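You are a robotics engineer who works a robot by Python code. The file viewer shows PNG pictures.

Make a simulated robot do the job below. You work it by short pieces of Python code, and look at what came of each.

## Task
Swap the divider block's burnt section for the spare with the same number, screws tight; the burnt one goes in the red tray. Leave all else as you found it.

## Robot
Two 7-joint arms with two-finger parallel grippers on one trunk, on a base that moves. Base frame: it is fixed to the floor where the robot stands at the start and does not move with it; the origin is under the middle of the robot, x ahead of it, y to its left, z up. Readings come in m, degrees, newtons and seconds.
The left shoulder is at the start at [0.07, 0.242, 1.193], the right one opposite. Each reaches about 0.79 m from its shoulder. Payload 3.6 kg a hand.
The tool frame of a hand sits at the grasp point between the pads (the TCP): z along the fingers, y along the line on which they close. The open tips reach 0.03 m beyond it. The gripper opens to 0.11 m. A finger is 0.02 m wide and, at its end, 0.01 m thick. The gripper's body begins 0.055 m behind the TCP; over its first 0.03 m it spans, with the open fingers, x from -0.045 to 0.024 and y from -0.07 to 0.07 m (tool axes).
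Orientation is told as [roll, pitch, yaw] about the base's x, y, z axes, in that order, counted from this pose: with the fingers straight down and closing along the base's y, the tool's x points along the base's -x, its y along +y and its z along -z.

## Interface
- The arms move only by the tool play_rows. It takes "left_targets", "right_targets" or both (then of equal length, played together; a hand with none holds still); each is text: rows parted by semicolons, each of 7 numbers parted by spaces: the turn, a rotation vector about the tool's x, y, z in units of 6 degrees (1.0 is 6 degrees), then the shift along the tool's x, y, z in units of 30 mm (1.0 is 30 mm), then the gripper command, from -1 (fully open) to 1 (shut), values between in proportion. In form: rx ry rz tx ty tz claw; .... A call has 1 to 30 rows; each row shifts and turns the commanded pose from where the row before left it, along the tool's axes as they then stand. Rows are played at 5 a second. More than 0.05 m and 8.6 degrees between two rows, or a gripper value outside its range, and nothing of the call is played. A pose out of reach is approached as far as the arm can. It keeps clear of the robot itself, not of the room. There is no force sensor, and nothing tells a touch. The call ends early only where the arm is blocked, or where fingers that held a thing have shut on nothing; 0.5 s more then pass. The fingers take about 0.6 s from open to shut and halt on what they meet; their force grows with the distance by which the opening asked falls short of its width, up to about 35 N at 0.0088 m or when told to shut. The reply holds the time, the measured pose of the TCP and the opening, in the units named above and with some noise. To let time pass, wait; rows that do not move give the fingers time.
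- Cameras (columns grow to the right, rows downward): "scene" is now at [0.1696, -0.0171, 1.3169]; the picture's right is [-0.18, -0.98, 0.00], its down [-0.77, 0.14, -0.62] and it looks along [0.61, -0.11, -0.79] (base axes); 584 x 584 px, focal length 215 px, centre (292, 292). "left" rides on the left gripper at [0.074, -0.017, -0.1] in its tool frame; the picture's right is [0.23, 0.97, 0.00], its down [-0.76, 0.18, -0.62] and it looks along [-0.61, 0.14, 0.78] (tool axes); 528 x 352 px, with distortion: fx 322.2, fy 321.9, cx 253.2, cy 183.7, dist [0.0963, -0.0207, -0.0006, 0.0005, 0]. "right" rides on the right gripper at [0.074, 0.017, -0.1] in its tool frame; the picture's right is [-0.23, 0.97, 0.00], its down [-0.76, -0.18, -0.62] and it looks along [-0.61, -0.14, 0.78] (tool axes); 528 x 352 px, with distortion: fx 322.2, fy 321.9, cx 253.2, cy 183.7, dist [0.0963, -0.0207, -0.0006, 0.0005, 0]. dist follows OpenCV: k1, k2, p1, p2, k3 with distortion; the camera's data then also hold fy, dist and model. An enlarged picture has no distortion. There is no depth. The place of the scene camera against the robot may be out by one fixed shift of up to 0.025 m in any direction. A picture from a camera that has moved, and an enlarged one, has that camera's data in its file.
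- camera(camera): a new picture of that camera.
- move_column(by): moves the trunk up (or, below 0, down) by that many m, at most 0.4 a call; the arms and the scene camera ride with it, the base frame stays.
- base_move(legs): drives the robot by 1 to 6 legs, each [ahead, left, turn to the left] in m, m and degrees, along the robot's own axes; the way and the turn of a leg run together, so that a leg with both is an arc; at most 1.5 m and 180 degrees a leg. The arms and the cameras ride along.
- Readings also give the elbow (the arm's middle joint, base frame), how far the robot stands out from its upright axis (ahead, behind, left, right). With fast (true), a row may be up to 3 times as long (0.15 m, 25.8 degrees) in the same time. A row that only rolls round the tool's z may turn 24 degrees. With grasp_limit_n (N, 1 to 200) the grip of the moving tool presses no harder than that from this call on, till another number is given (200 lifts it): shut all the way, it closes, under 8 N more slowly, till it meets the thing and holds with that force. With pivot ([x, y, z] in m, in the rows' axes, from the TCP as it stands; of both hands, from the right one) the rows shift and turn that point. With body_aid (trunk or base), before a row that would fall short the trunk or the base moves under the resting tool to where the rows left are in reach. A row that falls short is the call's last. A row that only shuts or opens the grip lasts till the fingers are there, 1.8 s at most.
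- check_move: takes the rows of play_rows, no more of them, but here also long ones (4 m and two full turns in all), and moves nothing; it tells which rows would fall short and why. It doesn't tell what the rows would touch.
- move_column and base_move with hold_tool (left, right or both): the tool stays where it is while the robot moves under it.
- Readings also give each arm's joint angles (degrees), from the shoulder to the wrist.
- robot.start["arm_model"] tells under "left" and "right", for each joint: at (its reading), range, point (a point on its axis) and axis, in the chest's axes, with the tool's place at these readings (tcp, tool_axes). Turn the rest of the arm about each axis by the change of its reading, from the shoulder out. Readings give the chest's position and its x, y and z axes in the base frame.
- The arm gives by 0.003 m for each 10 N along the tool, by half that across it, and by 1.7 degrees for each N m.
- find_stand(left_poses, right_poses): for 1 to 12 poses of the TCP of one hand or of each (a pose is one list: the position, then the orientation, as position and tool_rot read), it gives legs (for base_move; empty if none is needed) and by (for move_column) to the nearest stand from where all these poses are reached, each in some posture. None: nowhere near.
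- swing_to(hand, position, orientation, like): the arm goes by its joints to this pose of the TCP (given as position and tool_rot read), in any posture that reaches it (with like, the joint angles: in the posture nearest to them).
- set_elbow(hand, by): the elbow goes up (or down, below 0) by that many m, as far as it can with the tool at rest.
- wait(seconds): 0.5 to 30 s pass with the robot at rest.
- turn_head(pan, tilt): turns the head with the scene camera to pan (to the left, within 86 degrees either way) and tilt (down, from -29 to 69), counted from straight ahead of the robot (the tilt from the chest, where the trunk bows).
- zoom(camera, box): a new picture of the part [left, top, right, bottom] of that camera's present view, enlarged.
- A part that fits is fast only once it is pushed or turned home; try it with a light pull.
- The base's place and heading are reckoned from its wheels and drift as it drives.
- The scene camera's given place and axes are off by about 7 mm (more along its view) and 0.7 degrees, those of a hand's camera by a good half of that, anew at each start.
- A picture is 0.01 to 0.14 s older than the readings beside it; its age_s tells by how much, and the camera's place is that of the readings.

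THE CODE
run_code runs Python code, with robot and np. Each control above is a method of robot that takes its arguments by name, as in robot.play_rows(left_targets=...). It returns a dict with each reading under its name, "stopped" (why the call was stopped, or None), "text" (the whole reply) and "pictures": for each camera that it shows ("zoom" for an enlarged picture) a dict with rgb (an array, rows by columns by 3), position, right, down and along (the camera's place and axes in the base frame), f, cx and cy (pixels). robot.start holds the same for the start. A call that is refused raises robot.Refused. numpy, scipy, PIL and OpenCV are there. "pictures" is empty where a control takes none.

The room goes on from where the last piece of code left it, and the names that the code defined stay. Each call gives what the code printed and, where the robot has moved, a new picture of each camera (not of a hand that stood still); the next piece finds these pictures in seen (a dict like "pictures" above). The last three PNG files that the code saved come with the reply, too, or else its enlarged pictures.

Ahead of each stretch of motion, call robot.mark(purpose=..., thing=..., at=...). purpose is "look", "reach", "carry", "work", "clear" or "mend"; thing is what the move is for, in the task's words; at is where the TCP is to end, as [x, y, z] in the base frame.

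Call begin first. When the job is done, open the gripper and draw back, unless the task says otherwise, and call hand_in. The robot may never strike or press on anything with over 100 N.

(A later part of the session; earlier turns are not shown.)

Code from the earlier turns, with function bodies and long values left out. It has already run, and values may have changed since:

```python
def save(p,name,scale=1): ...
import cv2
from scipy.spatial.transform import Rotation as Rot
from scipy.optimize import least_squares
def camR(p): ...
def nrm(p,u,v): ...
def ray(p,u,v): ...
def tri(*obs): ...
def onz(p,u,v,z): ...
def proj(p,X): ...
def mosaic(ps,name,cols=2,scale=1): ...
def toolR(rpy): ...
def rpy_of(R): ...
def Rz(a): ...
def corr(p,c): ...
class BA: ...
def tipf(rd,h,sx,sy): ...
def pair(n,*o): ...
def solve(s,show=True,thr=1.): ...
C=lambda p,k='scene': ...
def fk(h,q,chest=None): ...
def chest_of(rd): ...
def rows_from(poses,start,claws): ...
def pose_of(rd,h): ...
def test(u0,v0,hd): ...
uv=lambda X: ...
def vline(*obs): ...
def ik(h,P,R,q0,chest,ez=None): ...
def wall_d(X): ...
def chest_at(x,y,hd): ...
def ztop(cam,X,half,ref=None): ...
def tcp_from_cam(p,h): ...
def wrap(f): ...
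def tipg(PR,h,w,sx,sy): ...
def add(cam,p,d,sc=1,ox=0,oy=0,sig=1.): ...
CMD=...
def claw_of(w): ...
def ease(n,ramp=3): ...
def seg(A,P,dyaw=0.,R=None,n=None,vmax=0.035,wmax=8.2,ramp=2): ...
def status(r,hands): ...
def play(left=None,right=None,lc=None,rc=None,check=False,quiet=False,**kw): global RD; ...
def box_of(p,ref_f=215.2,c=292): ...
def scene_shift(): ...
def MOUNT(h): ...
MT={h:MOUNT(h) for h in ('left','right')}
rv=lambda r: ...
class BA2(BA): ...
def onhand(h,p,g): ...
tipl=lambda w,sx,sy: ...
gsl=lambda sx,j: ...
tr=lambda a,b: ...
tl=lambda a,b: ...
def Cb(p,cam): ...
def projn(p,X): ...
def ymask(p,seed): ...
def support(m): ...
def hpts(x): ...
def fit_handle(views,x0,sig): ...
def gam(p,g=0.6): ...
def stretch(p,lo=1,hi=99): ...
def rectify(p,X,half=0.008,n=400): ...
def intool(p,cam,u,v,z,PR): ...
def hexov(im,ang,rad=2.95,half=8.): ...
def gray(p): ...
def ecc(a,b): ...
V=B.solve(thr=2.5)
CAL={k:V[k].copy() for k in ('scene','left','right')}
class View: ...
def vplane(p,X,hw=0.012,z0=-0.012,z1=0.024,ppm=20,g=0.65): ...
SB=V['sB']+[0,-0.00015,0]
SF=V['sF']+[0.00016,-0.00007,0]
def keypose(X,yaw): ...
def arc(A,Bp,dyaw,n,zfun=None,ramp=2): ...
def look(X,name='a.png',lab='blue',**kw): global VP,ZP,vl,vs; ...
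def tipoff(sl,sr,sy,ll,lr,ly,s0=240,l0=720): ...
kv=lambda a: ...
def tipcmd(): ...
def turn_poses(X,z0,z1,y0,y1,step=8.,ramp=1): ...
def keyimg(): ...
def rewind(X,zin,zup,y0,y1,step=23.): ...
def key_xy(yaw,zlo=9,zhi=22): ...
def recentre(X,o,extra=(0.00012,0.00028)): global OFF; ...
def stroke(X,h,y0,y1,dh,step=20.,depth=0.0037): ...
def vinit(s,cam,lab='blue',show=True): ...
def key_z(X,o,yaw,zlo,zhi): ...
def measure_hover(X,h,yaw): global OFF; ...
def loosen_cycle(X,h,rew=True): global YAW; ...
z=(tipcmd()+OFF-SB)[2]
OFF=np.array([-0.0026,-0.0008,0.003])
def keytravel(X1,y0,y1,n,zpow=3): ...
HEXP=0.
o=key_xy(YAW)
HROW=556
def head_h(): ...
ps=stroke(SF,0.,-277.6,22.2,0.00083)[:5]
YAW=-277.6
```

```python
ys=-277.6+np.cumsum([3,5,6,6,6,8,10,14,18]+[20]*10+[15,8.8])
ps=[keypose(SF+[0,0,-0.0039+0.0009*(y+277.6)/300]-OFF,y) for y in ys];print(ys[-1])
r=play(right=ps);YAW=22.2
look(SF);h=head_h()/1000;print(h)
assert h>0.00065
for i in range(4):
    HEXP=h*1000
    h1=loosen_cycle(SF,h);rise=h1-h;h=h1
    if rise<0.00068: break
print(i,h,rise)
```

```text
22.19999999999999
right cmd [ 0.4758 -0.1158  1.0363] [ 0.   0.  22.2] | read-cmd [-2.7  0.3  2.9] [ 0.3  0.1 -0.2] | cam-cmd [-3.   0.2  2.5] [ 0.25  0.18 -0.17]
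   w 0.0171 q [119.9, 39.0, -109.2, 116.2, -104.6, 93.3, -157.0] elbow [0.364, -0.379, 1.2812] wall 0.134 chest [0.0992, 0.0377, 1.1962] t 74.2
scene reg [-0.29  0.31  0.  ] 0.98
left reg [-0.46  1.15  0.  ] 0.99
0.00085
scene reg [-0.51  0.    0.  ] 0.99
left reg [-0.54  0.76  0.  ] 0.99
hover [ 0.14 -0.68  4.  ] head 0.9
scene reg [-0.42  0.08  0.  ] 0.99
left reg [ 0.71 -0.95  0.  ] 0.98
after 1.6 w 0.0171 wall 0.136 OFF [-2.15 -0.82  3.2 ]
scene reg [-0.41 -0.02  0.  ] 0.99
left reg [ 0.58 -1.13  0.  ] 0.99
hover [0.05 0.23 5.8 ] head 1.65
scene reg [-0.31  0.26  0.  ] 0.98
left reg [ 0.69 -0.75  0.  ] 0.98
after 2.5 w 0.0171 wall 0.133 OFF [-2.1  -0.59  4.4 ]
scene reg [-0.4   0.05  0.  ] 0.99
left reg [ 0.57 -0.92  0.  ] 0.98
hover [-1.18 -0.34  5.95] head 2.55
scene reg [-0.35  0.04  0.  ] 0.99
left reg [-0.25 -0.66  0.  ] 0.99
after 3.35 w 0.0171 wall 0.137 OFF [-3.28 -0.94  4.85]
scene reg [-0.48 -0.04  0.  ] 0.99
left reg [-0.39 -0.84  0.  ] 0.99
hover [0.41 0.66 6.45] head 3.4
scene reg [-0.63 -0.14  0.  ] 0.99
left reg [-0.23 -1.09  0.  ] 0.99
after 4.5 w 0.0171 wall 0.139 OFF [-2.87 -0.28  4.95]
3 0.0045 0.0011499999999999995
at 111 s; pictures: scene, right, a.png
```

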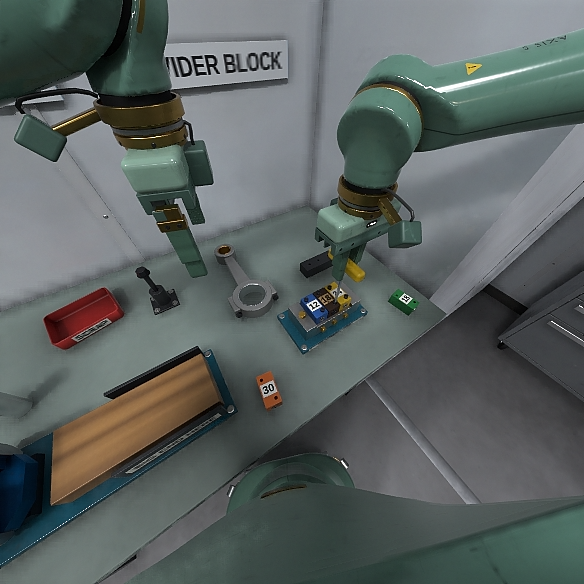

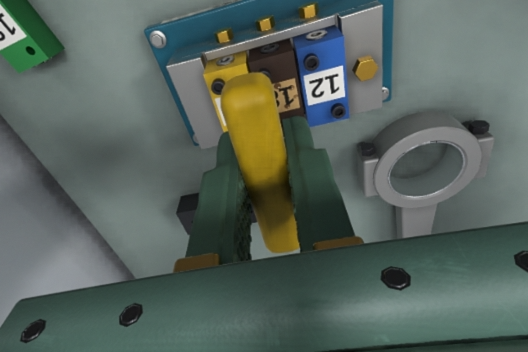

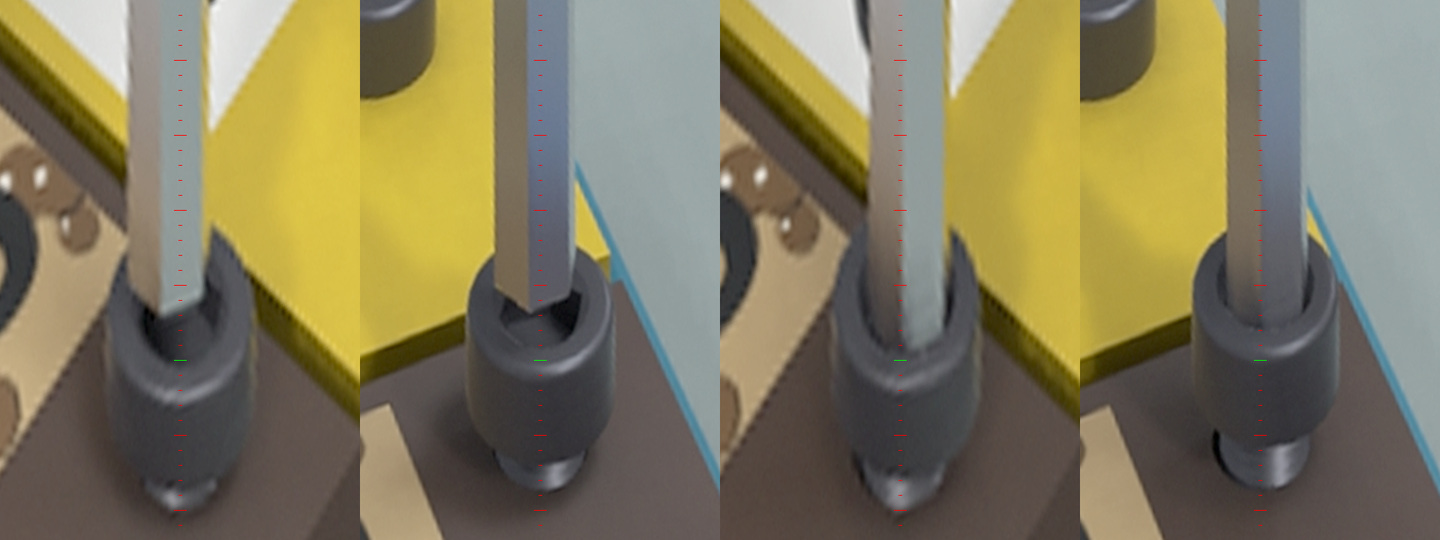

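```python
def anchor(h,d):
    P,R=CMD[h];CMD[h]=(P+np.array(d),R)
anchor('right',OFF);OFF=np.zeros(3)
z=(tipcmd()-SF)[2]
robot.mark(purpose='carry',thing='hex key',at=[0.666,-0.164,0.97])
ps=[keypose(SF+[0.0005*min(1,2*s),0.0005*min(1,2*s),z+(0.014-z)*s],22.2) for s in (0.15,0.4,0.8,1.)]
r=play(right=ps);HEXP=4.;look(SF);o=key_xy(22.2,17,23.9);o[2]=key_z(SF,o,22.2,0.011,0.018);print(head_h(),o*1000)
```

```text
right cmd [ 0.474  -0.1154  1.0563] [ 0.   0.  22.2] | read-cmd [ 0.2  0.3 -0.4] [-0.3  0.1 -0.7] | cam-cmd [-1.   0.1  1.1] [-0.2   0.13 -0.78]
   w 0.0171 q [123.5, 38.1, -110.5, 115.5, -101.5, 93.7, -157.7] elbow [0.3602, -0.3777, 1.2982] wall 0.138 chest [0.1004, 0.0379, 1.1975] t 111.9
scene reg [-0.51  0.07  0.  ] 0.98
left reg [-0.   -0.87  0.  ] 0.99
4.25 [ 0.118  -0.5246 13.8   ]
at 112 s; pictures: scene, right, a.png
```

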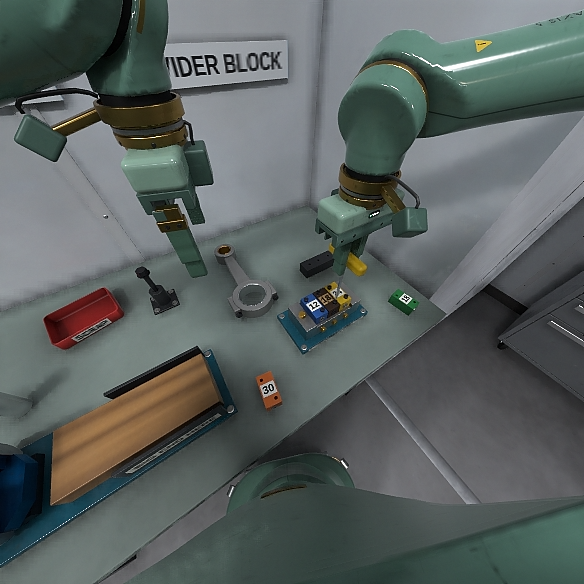

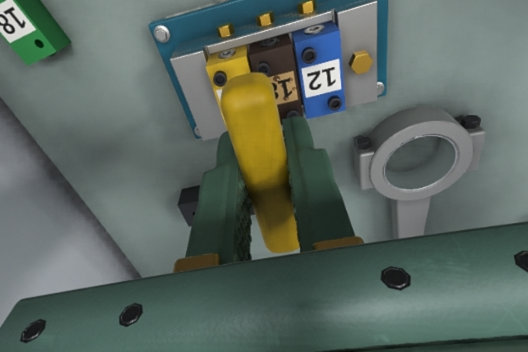

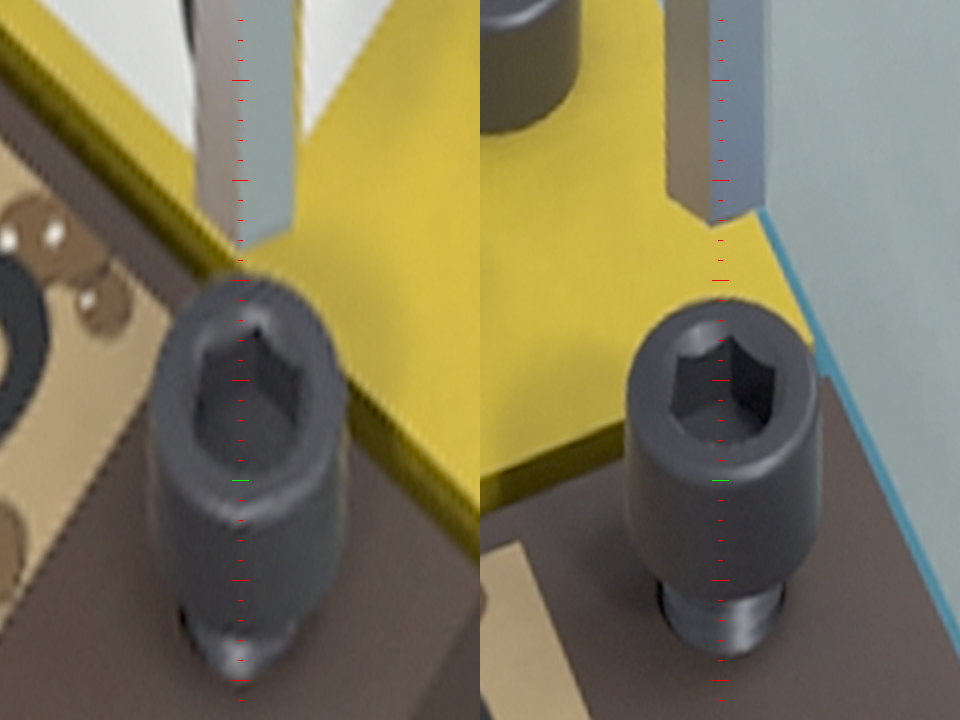

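```python
from scipy.interpolate import PchipInterpolator
def anchor_rot(h,deg):
    P,R=CMD[h];CMD[h]=(P,Rot.from_rotvec(deg,degrees=True).as_matrix()@R)
def path(A,vias,dyaw=0.,R=None,n=None,vmax=0.03,wmax=8.2,ramp=3,rot=(0.,1.)):
    """smooth path through the via points; the turn runs over the part rot of it"""
    pts=np.array([A[0]]+[np.array(v,float) for v in vias]);d=np.r_[0,np.cumsum(np.linalg.norm(np.diff(pts,axis=0),axis=1))]
    f=PchipInterpolator(d/d[-1],pts);Ra=A[1]
    rest=np.zeros(3) if R is None else Rot.from_matrix((Rz(dyaw)@Ra).T@R).as_rotvec()
    def mk(n):
        out=[]
        for s in ease(n,ramp):
            t=np.clip((s-rot[0])/(rot[1]-rot[0]),0,1);out.append((f(min(s,1.)),Rz(dyaw*t)@Ra@Rot.from_rotvec(rest*t).as_matrix()))
        return out
    if n: return mk(n)
    for n in range(2,200):
        ps=mk(n);al=[A]+ps
        if all(np.linalg.norm(b[0]-a[0])<=vmax and np.degrees(Rot.from_matrix(a[1].T@b[1]).magnitude())<=wmax for a,b in zip(al,al[1:])): return ps
anchor_rot('right',[-0.1,0.1,-0.5]);anchor('right',[-0.0002,-0.0006,0])
KH=V['kh'].copy();T=keypose(KH+[0,0,0.007],-37.6);P0=CMD['right'][0]
ps=path(CMD['right'],[P0+[0.02,-0.005,0.012],P0+[0.1,-0.026,0.010],T[0]+[-0.008,0.002,0.022],T[0]],-59.3,T[1])
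play(right=ps,check=True)
r=play(right=ps);YAW=-37.6
look(KH)
```

```text
12 every row is in reach
right cmd [ 0.6647 -0.1644  1.0018] [  0.    0.  -37.6] | read-cmd [-0.3 -0.1 -0. ] [-0. -0.  0.] | cam-cmd [-0.2  0.3  0.6] [0.04 0.04 0.03]
   w 0.0171 q [108.8, 23.1, -112.9, 61.1, -100.5, 94.5, -136.7] elbow [0.4123, -0.3022, 1.2381] wall 0.124 chest [0.1005, 0.0379, 1.1975] t 114.6
scene reg [-0.42  0.03  0.  ] 0.99
left reg [ 0.08 -0.8   0.  ] 0.99
at 115 s; pictures: scene, right, a.png
```

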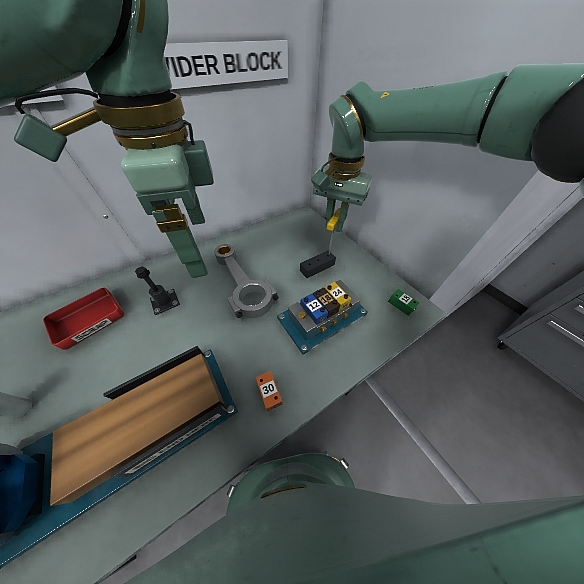

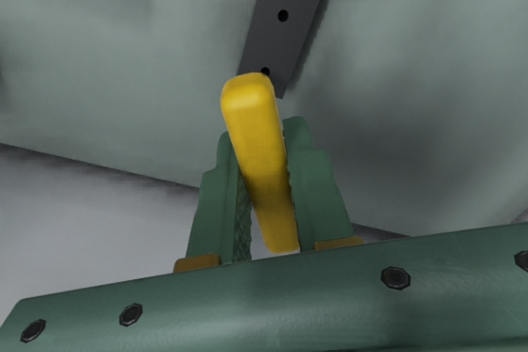

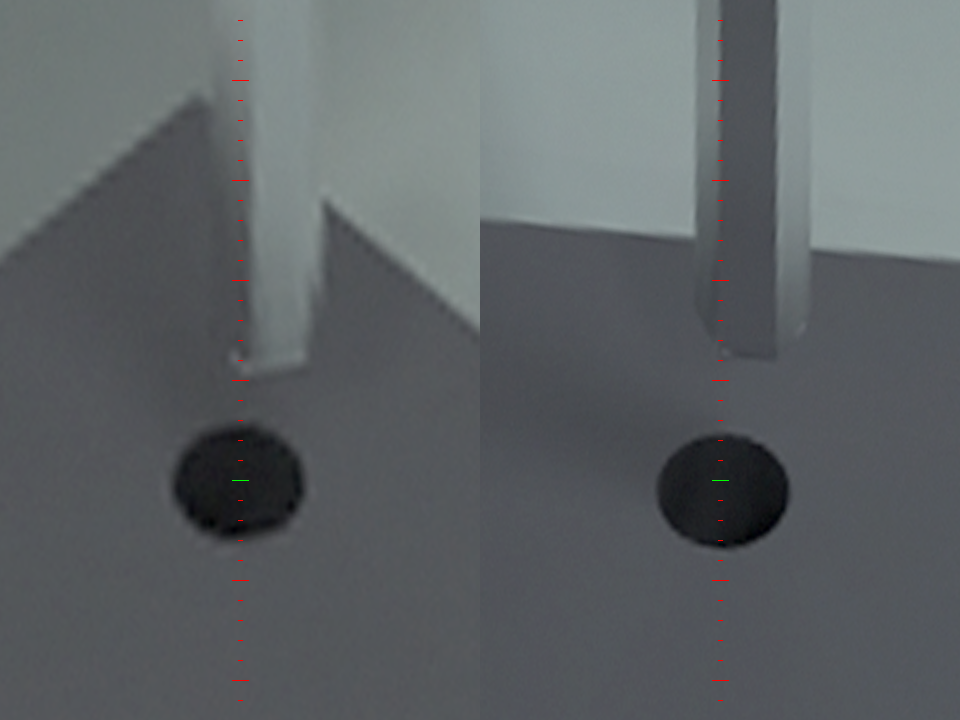

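```python
LX=KH;o=tipoff(210,324,326-2,695,809,314-10,239.5,724)
anchor('right',KH+o-tipcmd())
r=play(right=seg(CMD['right'],keypose(KH+[0,0,0.002],YAW)[0],n=2));look(KH)
g1=ztop('right',KH,12);save(stretch(g1),'b.png')
```

```text
tip off [-1.02 -1.06] h [8.26 8.41]
right cmd [ 0.6647 -0.1644  0.9968] [  0.    0.  -37.6] | read-cmd [ 1.3  2.7 -1.6] [-0.  -0.   0.2] | cam-cmd [0.2 0.5 1.1] [ 0.05 -0.01  0.08]
   w 0.0171 q [108.0, 22.6, -112.8, 60.5, -100.5, 93.8, -136.5] elbow [0.4133, -0.299, 1.2375] wall 0.125 chest [0.1004, 0.038, 1.1975] t 115.5
scene reg [-0.4   0.04  0.  ] 0.99
left reg [-0.02 -0.8   0.  ] 0.99
at 115 s; pictures: scene, right, a.png, b.png
```

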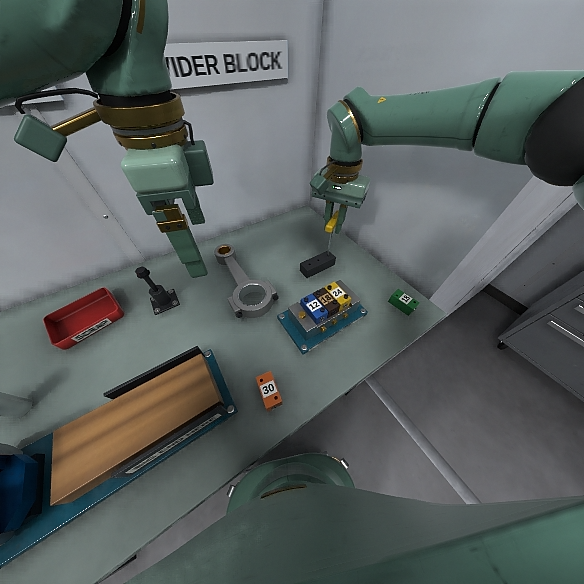

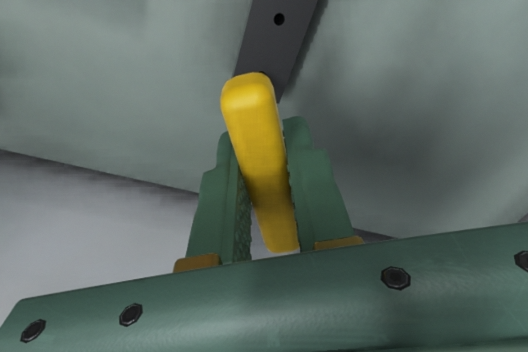

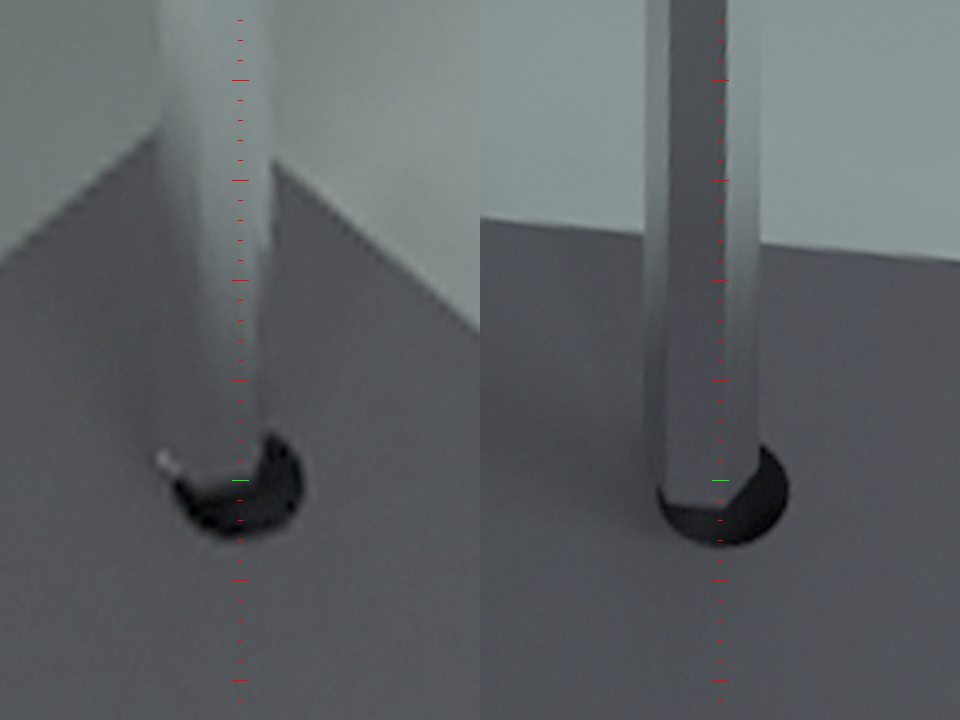

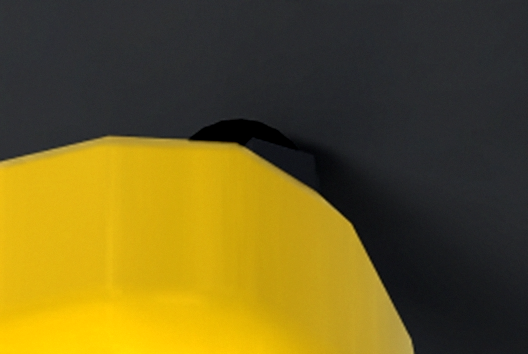

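```python
o=tipoff(158,272,441-2,644,759,463-10,239.5,724)
anchor('right',KH+o-tipcmd())
r=play(right=seg(CMD['right'],keypose(KH+[0.0002,0.0002,0.001],YAW)[0],n=1));look(KH)
mosaic([stretch(v) for v in VP],'a.png')
```

```text
tip off [0.73 1.02] h [1.82 1.83]
right cmd [ 0.6649 -0.1642  0.9958] [  0.    0.  -37.6] | read-cmd [-0.5  0.5 -0.8] [-0.  -0.   0.2] | cam-cmd [-1.1  0.3 -0. ] [ 0.07 -0.08  0.14]
   w 0.0171 q [107.9, 22.9, -112.8, 60.8, -100.5, 93.7, -136.4] elbow [0.4163, -0.2994, 1.2393] wall 0.123 chest [0.1004, 0.0379, 1.1975] t 115.9
scene reg [-0.4  0.1  0. ] 0.99
left reg [ 0.   -0.82  0.  ] 0.99
at 116 s; pictures: scene, a.png
```

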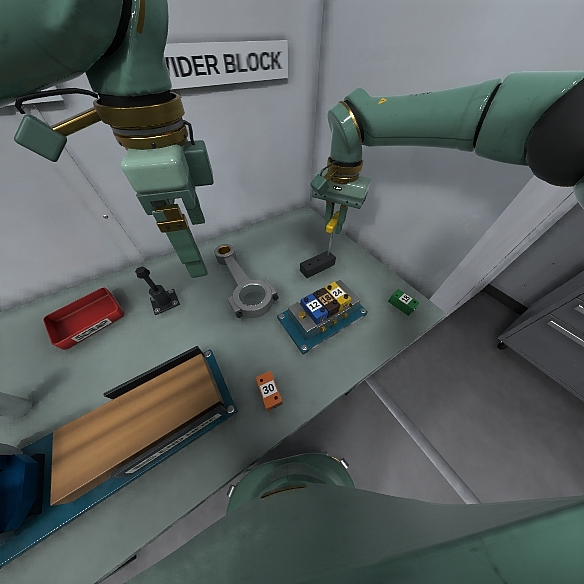

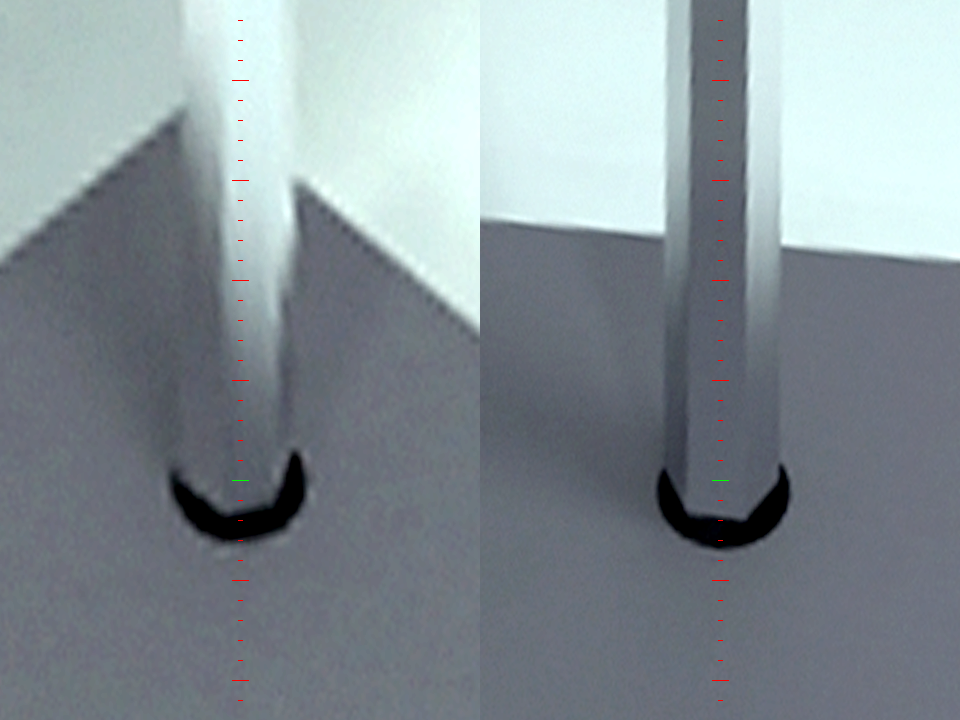

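```python
P,R=CMD['right']
r=play(right=[(P+[0,0,-d],R) for d in (0.001,0.003,0.007,0.013,0.019,0.023,0.025)])
look(KH);mosaic([stretch(v) for v in VP],'a.png')
```

```text
right cmd [ 0.6649 -0.1642  0.9708] [  0.    0.  -37.6] | read-cmd [ 0.5  0.  -0.6] [-0.  -0.   0.2] | cam-cmd [-0.3  0.3 -0.4] [0.07 0.06 0.08]
   w 0.0171 q [105.1, 22.6, -112.7, 60.0, -100.9, 91.0, -135.4] elbow [0.4153, -0.2994, 1.222] wall 0.124 chest [0.1005, 0.038, 1.1975] t 117.6
scene reg [-0.49 -0.01  0.  ] 0.99
left reg [-0.04 -0.93  0.  ] 0.99
at 118 s; pictures: scene, right, a.png
```

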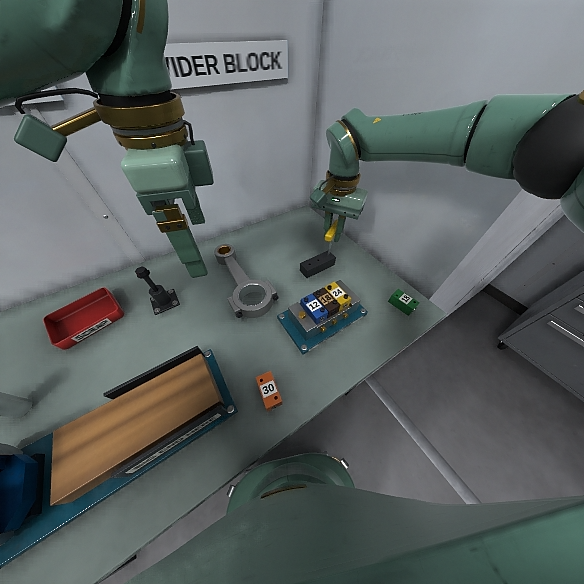

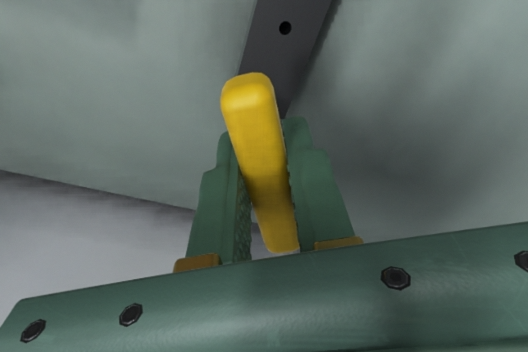

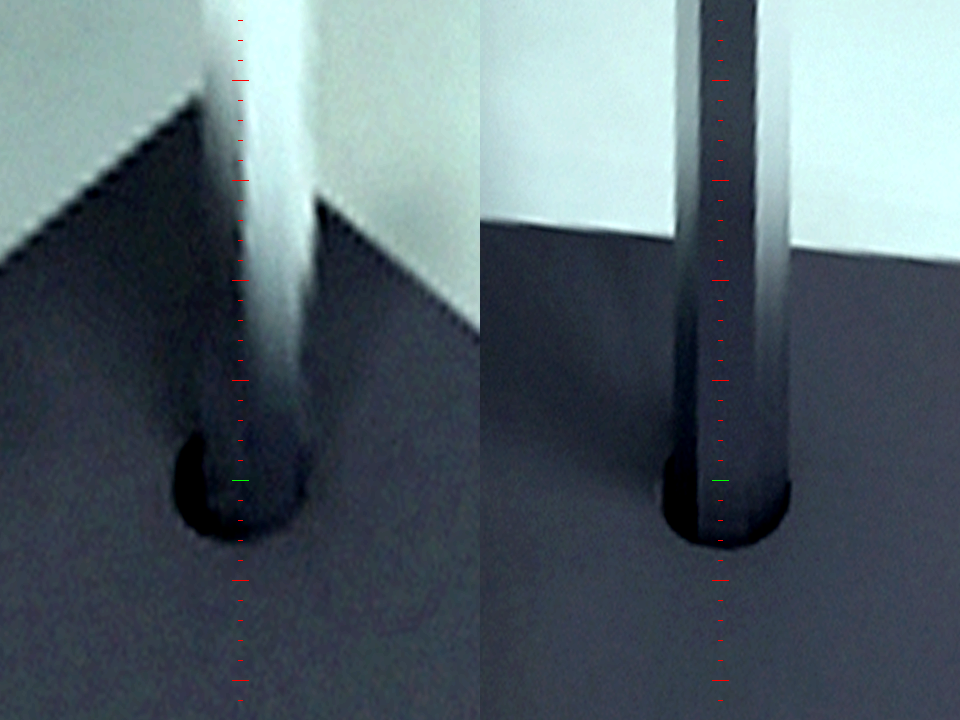

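```python
P,R=CMD['right'];KEYPARK=(P.copy(),R.copy())
robot.mark(purpose='clear',thing='hex key',at=list(P+[0,0,0.05]))
r=play(right=[(P,R),(P,R),(P+[0,0,0.006],R),(P+[0,0,0.02],R),(P+[0,0,0.038],R),(P+[0,0,0.052],R)],rc=[claw_of(0.028)]+[claw_of(0.042)]*5)
P0=CMD['right'][0];Tg=np.r_[SB[:2],0.975]
robot.mark(purpose='reach',thing='back screw of the burnt section',at=[SB[0],SB[1],0.9535])
ps=path(CMD['right'],[P0+[-0.07,0.033,0.003],Tg+[0.02,-0.009,0.025],Tg],-30,toolR([0,0,-67.6]))
r=play(right=ps,rc=list(np.linspace(claw_of(0.042),claw_of(0.024),len(ps))))
vs,vl=View('scene'),View('left')
Xs=SB+[0,0,0.004]
h1_=vs.zoom(Xs+[0,0,0.015],0.04);h2_=vl.zoom(Xs+[0,0,0.01],0.03);h3_=robot.zoom(camera='right',box=[150,0,420,180])['pictures']['zoom']
mosaic([h2_,h3_,h1_],'a.png')
```

```text
right cmd [ 0.6649 -0.1642  1.0228] [  0.    0.  -37.6] | read-cmd [-0.4  0.6 -0.5] [0.1 0.1 0.2] | cam-cmd [ 0.5  1.1 -0.5] [0.1  0.01 0.18]
   w 0.0423 q [110.8, 22.6, -113.0, 60.4, -100.0, 96.8, -138.2] elbow [0.4111, -0.2975, 1.2501] wall 0.128 chest [0.1005, 0.038, 1.1975] t 119.8
right cmd [ 0.504  -0.0871  0.975 ] [  0.    0.  -67.6] | read-cmd [-0.5  1.1 -1.5] [-0.1 -0.1 -0.1] | cam-cmd [ 0.5  1.4 -1.8] [-0.06 -0.17 -0.16]
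   w 0.0241 q [108.6, 31.7, -108.7, 107.2, -111.5, 89.3, -65.2] elbow [0.3969, -0.3465, 1.2366] wall 0.110 chest [0.1003, 0.038, 1.1975] t 122.3
scene reg [-0.43 -0.03  0.  ] 0.99
left reg [-0.01 -0.81  0.  ] 0.99
at 122 s; pictures: scene, right, a.png
```

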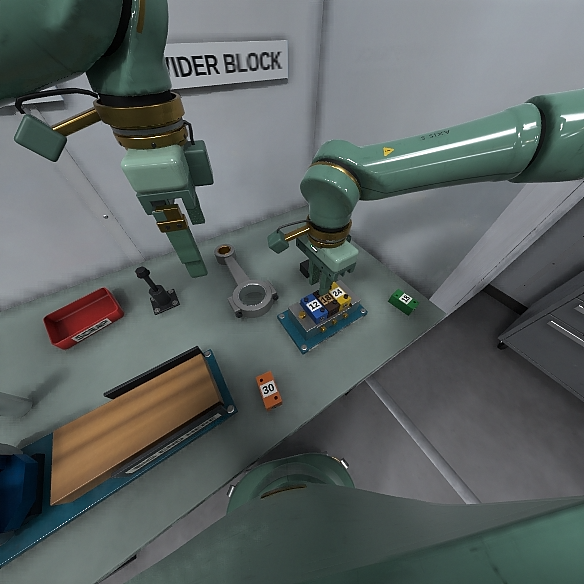

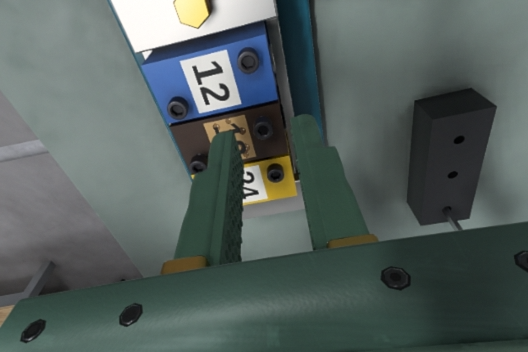

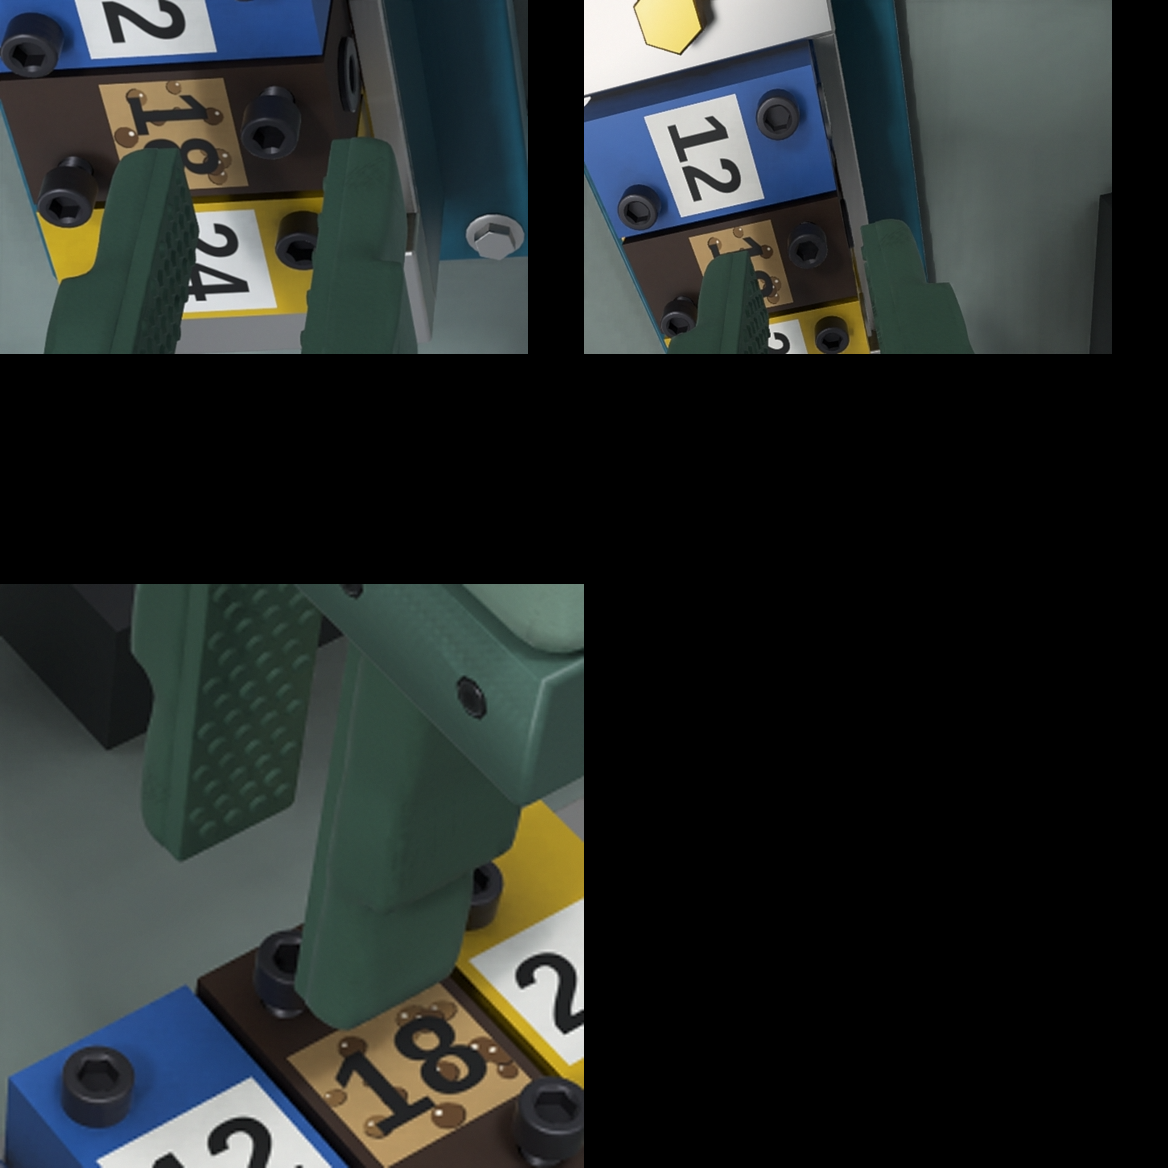

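```python
def handcam(h,P,R,p):
    t,M=MT[h];q=dict(p);q['position']=P+R@(t+M@CAL[h][:3]);q['right'],q['down'],q['along']=(R@M@rv(CAL[h][3:])).T;return q
def hand_fit(h,own,ext=()):
    """own: (picture,u,v,world point); ext: (registered picture,u,v,tool point)"""
    P0,R0_=tcp_from_cam(robot.camera(camera=h)['pictures'][h],h)
    def f(x):
        P=P0+x[:3]/1000;R=rv(x[3:]/1000)@R0_
        r=[(projn(handcam(h,P,R,p),X)[0]-[u,v])/max(1,p['f']/1500) for p,u,v,X in own]+[(projn(p,P+R@np.array(t))[0]-[u,v])/max(1,p['f']/1500) for p,u,v,t in ext]
        return np.concatenate(r+[x[:3]/1.0,x[3:]/1.5])
    o=least_squares(f,np.zeros(6));P=P0+o.x[:3]/1000;R=rv(o.x[3:]/1000)@R0_
    print('fit',P,rpy_of(R).round(2),'- cmd',((P-CMD[h][0])*1000).round(2),'res',o.fun[:-6].round(1));return P,R
tp=lambda w,sx,sy:np.array([sx*0.0097,sy*(w/2+0.0007),0.0292])
w=0.0241
P,R=hand_fit('right',[(h3_,735-584,94,V['lu0']),(h3_,763-584,198,V['lu1']),(h3_,680-584,217,V['lu2']),(h3_,644-584,117,V['lu3']),(h3_,779-584,117,V['uB']),(h3_,637-584,210,V['uF']),(h3_,831-584,340,V['yB'])],
 [(h1_,181,861-584,tp(w,1,1)),(h1_,294,805-584,tp(w,-1,1)),(h2_,330,139,tp(w,1,1)),(h2_,178,148,tp(w,1,-1))])
Xs,e=tri((h2_,269,133),(handcam('right',P,R,h3_),807-584,250));print(Xs,e,(Xs-SB)*1000)
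```

```text
fit [ 0.5044 -0.0867  0.9742] [  0.14  -0.13 -67.7 ] - cmd [ 0.39  0.47 -0.85] res [ 0.7  0.2  0.9 -0.1  0.4  0.1  0.  -0.4 -1.3  0.2  0.6  1.7  0.4 -0.8 -0.   1.2  0.7  0.1  1.4  1.   1.1  0.2]
[ 0.5037 -0.0884  0.9301] [np.float64(0.1), np.float64(0.1)] [-0.2286 -1.2653  1.894 ]
at 122 s; pictures: none, as the robot has not moved
```

```python
CMD['right']=(P,CMD['right'][1])
ps=seg(CMD['right'],[SB[0]-0.0001,SB[1]-0.0002,0.9535],vmax=0.008)
r=play(right=ps+[ps[-1]],rc=[claw_of(0.024)]*(len(ps)-2)+[claw_of(0.02)]*2+[1.0],grasp_limit_n=15)
i1=robot.zoom(camera='right',box=[195,100,345,200])['pictures']['zoom']
vl=View('left');i2=vl.zoom(SB+[0,0,0.004],0.02);mosaic([gam(i1),gam(i2)],'a.png')
```

```text
right cmd [ 0.5039 -0.0873  0.9535] [  0.    0.  -67.6] | read-cmd [ 0.1  1.1 -1.1] [-0.1  0.1 -0. ] | cam-cmd [-0.2 -1.5  1.3] [-0.18  0.01 -0.18]
   w 0.0091 q [106.3, 31.4, -109.6, 106.6, -113.0, 87.4, -64.3] elbow [0.3974, -0.3423, 1.2241] wall 0.111 chest [0.1005, 0.0379, 1.1975] t 124.4
left reg [-0.04 -0.83  0.  ] 0.98
at 124 s; pictures: scene, right, a.png
```

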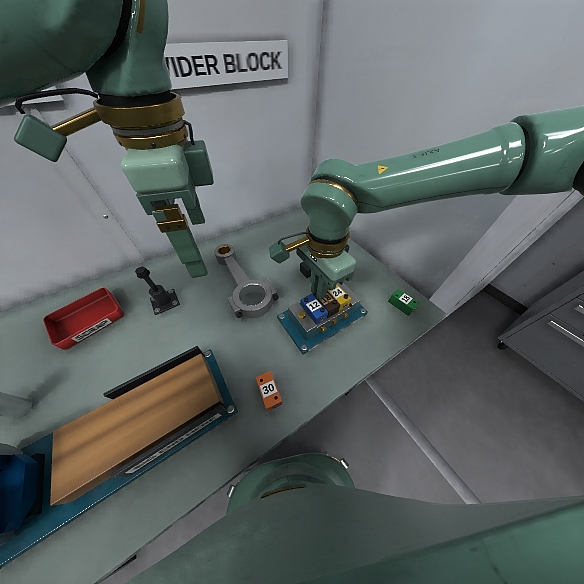

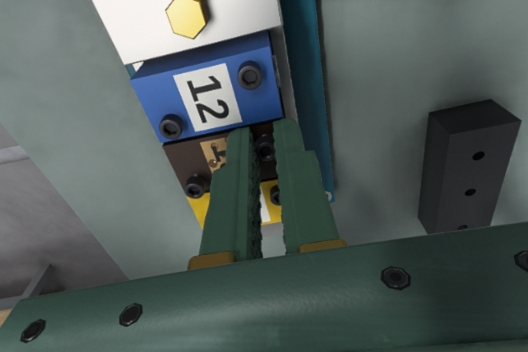

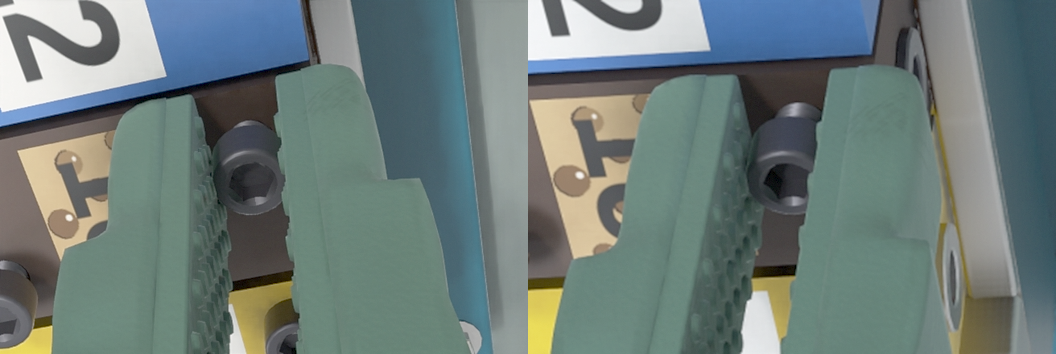

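```python
HB=V['hB'].copy();HF=V['hF'].copy()
robot.mark(purpose='carry',thing='back screw, into the spare section 18',at=[HB[0],HB[1],0.911])
P,R=CMD['right']
r=play(right=[(P+[0,0,d],R) for d in (0.002,0.006,0.012,0.02,0.028,0.036,0.044,0.049,0.052)])
vs,vl=View('scene'),View('left')
j1=vs.zoom(SB+[0,0,0.03],0.03);j2=vl.zoom(SB+[0,0,0.03],0.03);j3=robot.zoom(camera='right',box=[195,70,345,170])['pictures']['zoom']
mosaic([vplane(p,SB,0.012,0.005,0.05) for p in (j1,j2)],'a.png');save(gam(j3),'b.png',2)
j4=robot.zoom(camera='right',box=[150,0,420,180])['pictures']['zoom'];save(j4,'c.png',2)
```

```text
right cmd [ 0.5039 -0.0873  1.0055] [  0.    0.  -67.6] | read-cmd [-0.3  1.8 -0.8] [-0.1  0.1 -0. ] | cam-cmd [-0.2  0.4  0.6] [-0.    0.07 -0.05]
   w 0.009 q [112.1, 32.1, -107.3, 107.5, -108.9, 92.6, -67.4] elbow [0.3921, -0.3458, 1.254] wall 0.115 chest [0.1003, 0.038, 1.1975] t 126.5
scene reg [-0.47 -0.05  0.  ] 0.99
left reg [-0.08 -1.    0.  ] 0.99
at 127 s; pictures: scene, right, a.png, b.png, c.png
```

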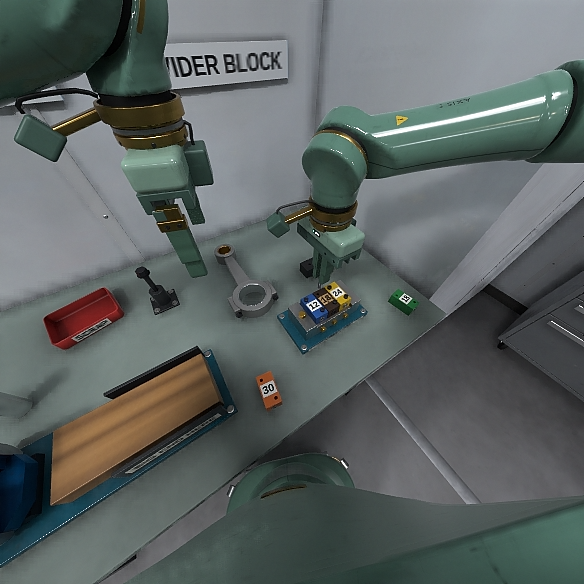

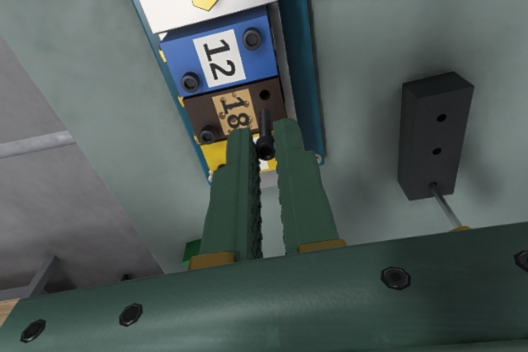

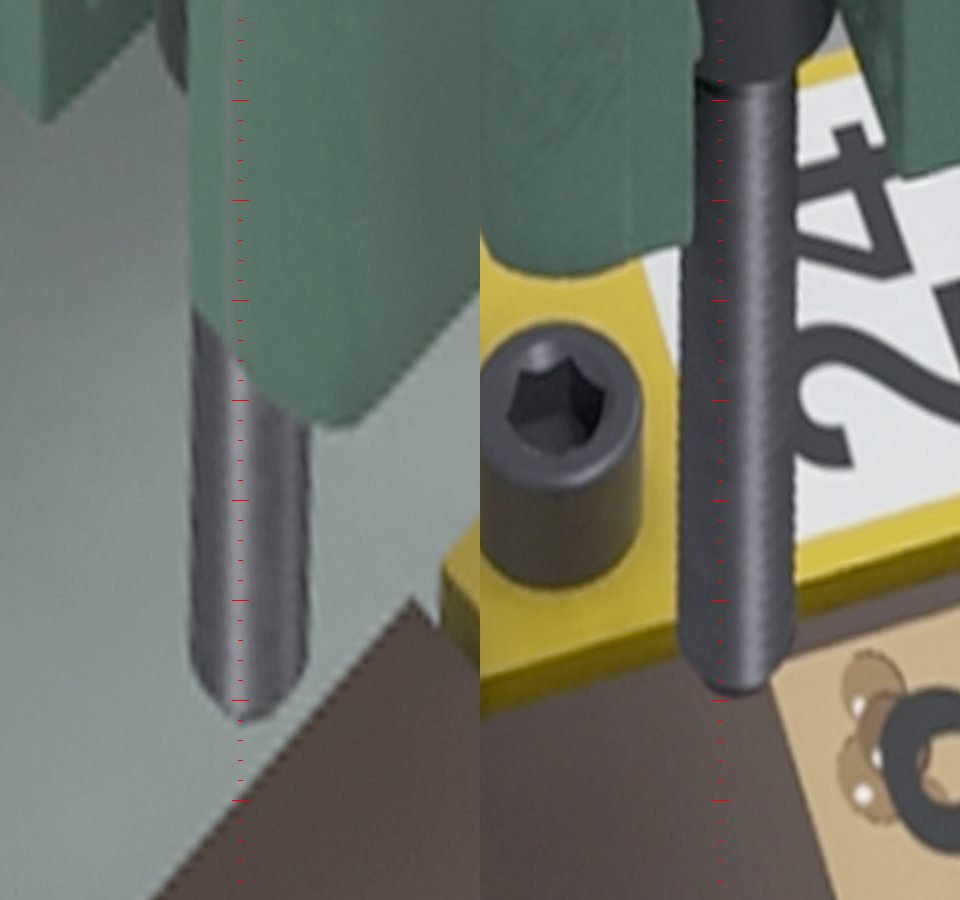

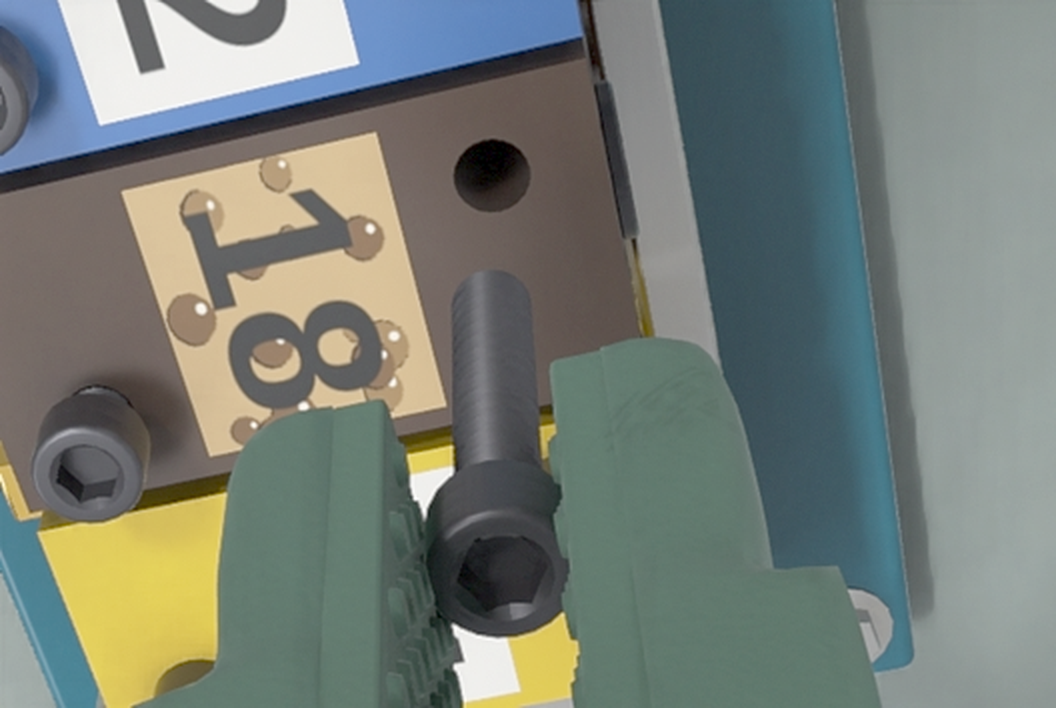

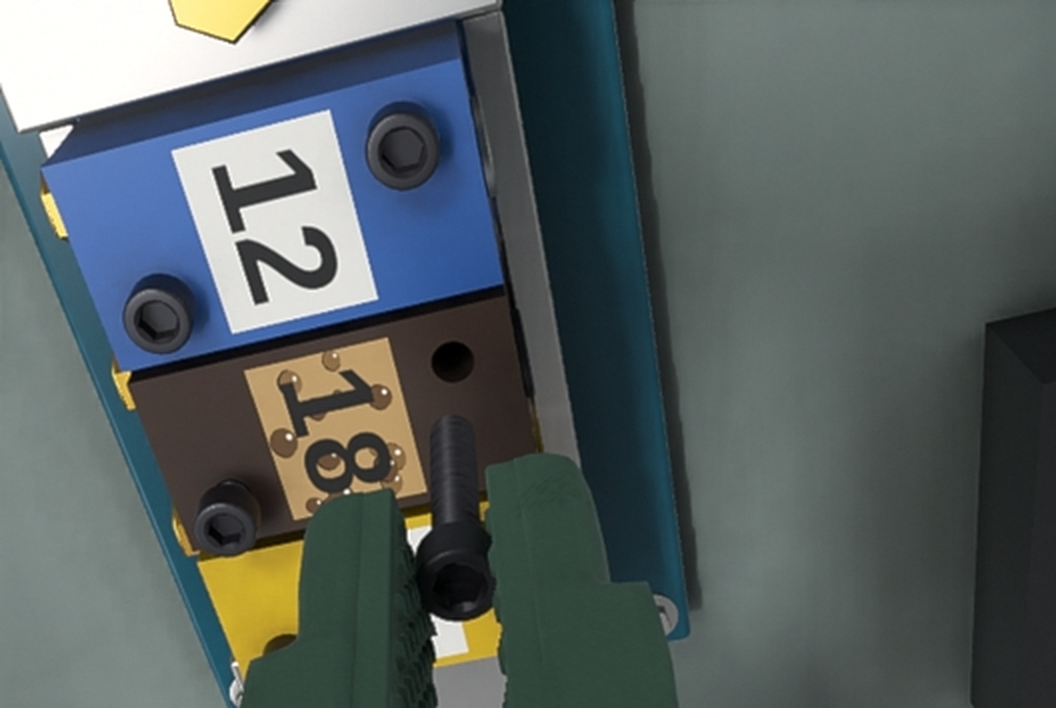

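```python
P,R=hand_fit('right',[(j4,u/2,v/2,V[n]) for n,(u,v) in dict(lu0=(330,110),lu1=(378,299),lu2=(233,334),lu3=(172,151),uB=(403,153),uF=(157,320)).items()])
N=np.array([vplane(p,SB)['n'][:2] for p in (j1,j2)]);xy=np.linalg.solve(N,[0.48,0.72])
STIP=R.T@(SB+np.r_[xy,17.7]/1000-P);print(STIP*1000)
q=handcam('right',P,R,j3);print(projn(q,P+R@STIP)*2,projn(q,P+R@(STIP-[0,0,0.038]))*2)
CMD['right']=(P,CMD['right'][1]);Rs=toolR([0,0,-67.6])
Tg=HB+[0,0,0.008]-Rs@STIP
ps=path(CMD['right'],[P+[-0.003,-0.10,0.0],Tg+[0,0.02,0.025],Tg],0,Rs);play(right=ps,check=True)
r=play(right=ps)
def spare_look(X):
    global vs,k1,k2,k3
    vs=View('scene');k1=vs.zoom(X+[0,0,0.006],0.02);k2=robot.zoom(camera='right',box=[225,80,300,130])['pictures']['zoom'];k3=robot.zoom(camera='right',box=[150,30,390,190])['pictures']['zoom']
    mosaic([vplane(k1,X)],'a.png');mosaic([gam(k2),k3],'b.png',1,1.5)
spare_look(HB)
```

```text
fit [ 0.5032 -0.0877  1.0056] [ -0.08   0.02 -67.64] - cmd [-0.7  -0.32  0.14] res [ 0.3  1.1 -0.5 -0.1 -0.8 -0.3  0.3  0.3 -0.3 -1.1  0.8  0.1]
[ 0.2047  0.2834 59.7277]
[[490.1973 299.2505]] [[507.096  567.6607]]
11 every row is in reach
right cmd [ 0.4979 -0.2899  0.9467] [  0.    0.  -67.6] | read-cmd [-1.8  0.6 -2.1] [-0.2  0.1 -0. ] | cam-cmd [-1.2  0.3 -1.7] [-0.1   0.07 -0.1 ]
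   w 0.009 q [112.8, 61.7, -119.6, 110.0, -113.9, 85.9, -91.1] elbow [0.2852, -0.469, 1.2242] wall 0.225 chest [0.1005, 0.0378, 1.1972] t 129.0
scene reg [-0.49 -0.11  0.  ] 0.98
at 129 s; pictures: scene, right, a.png, b.png
```

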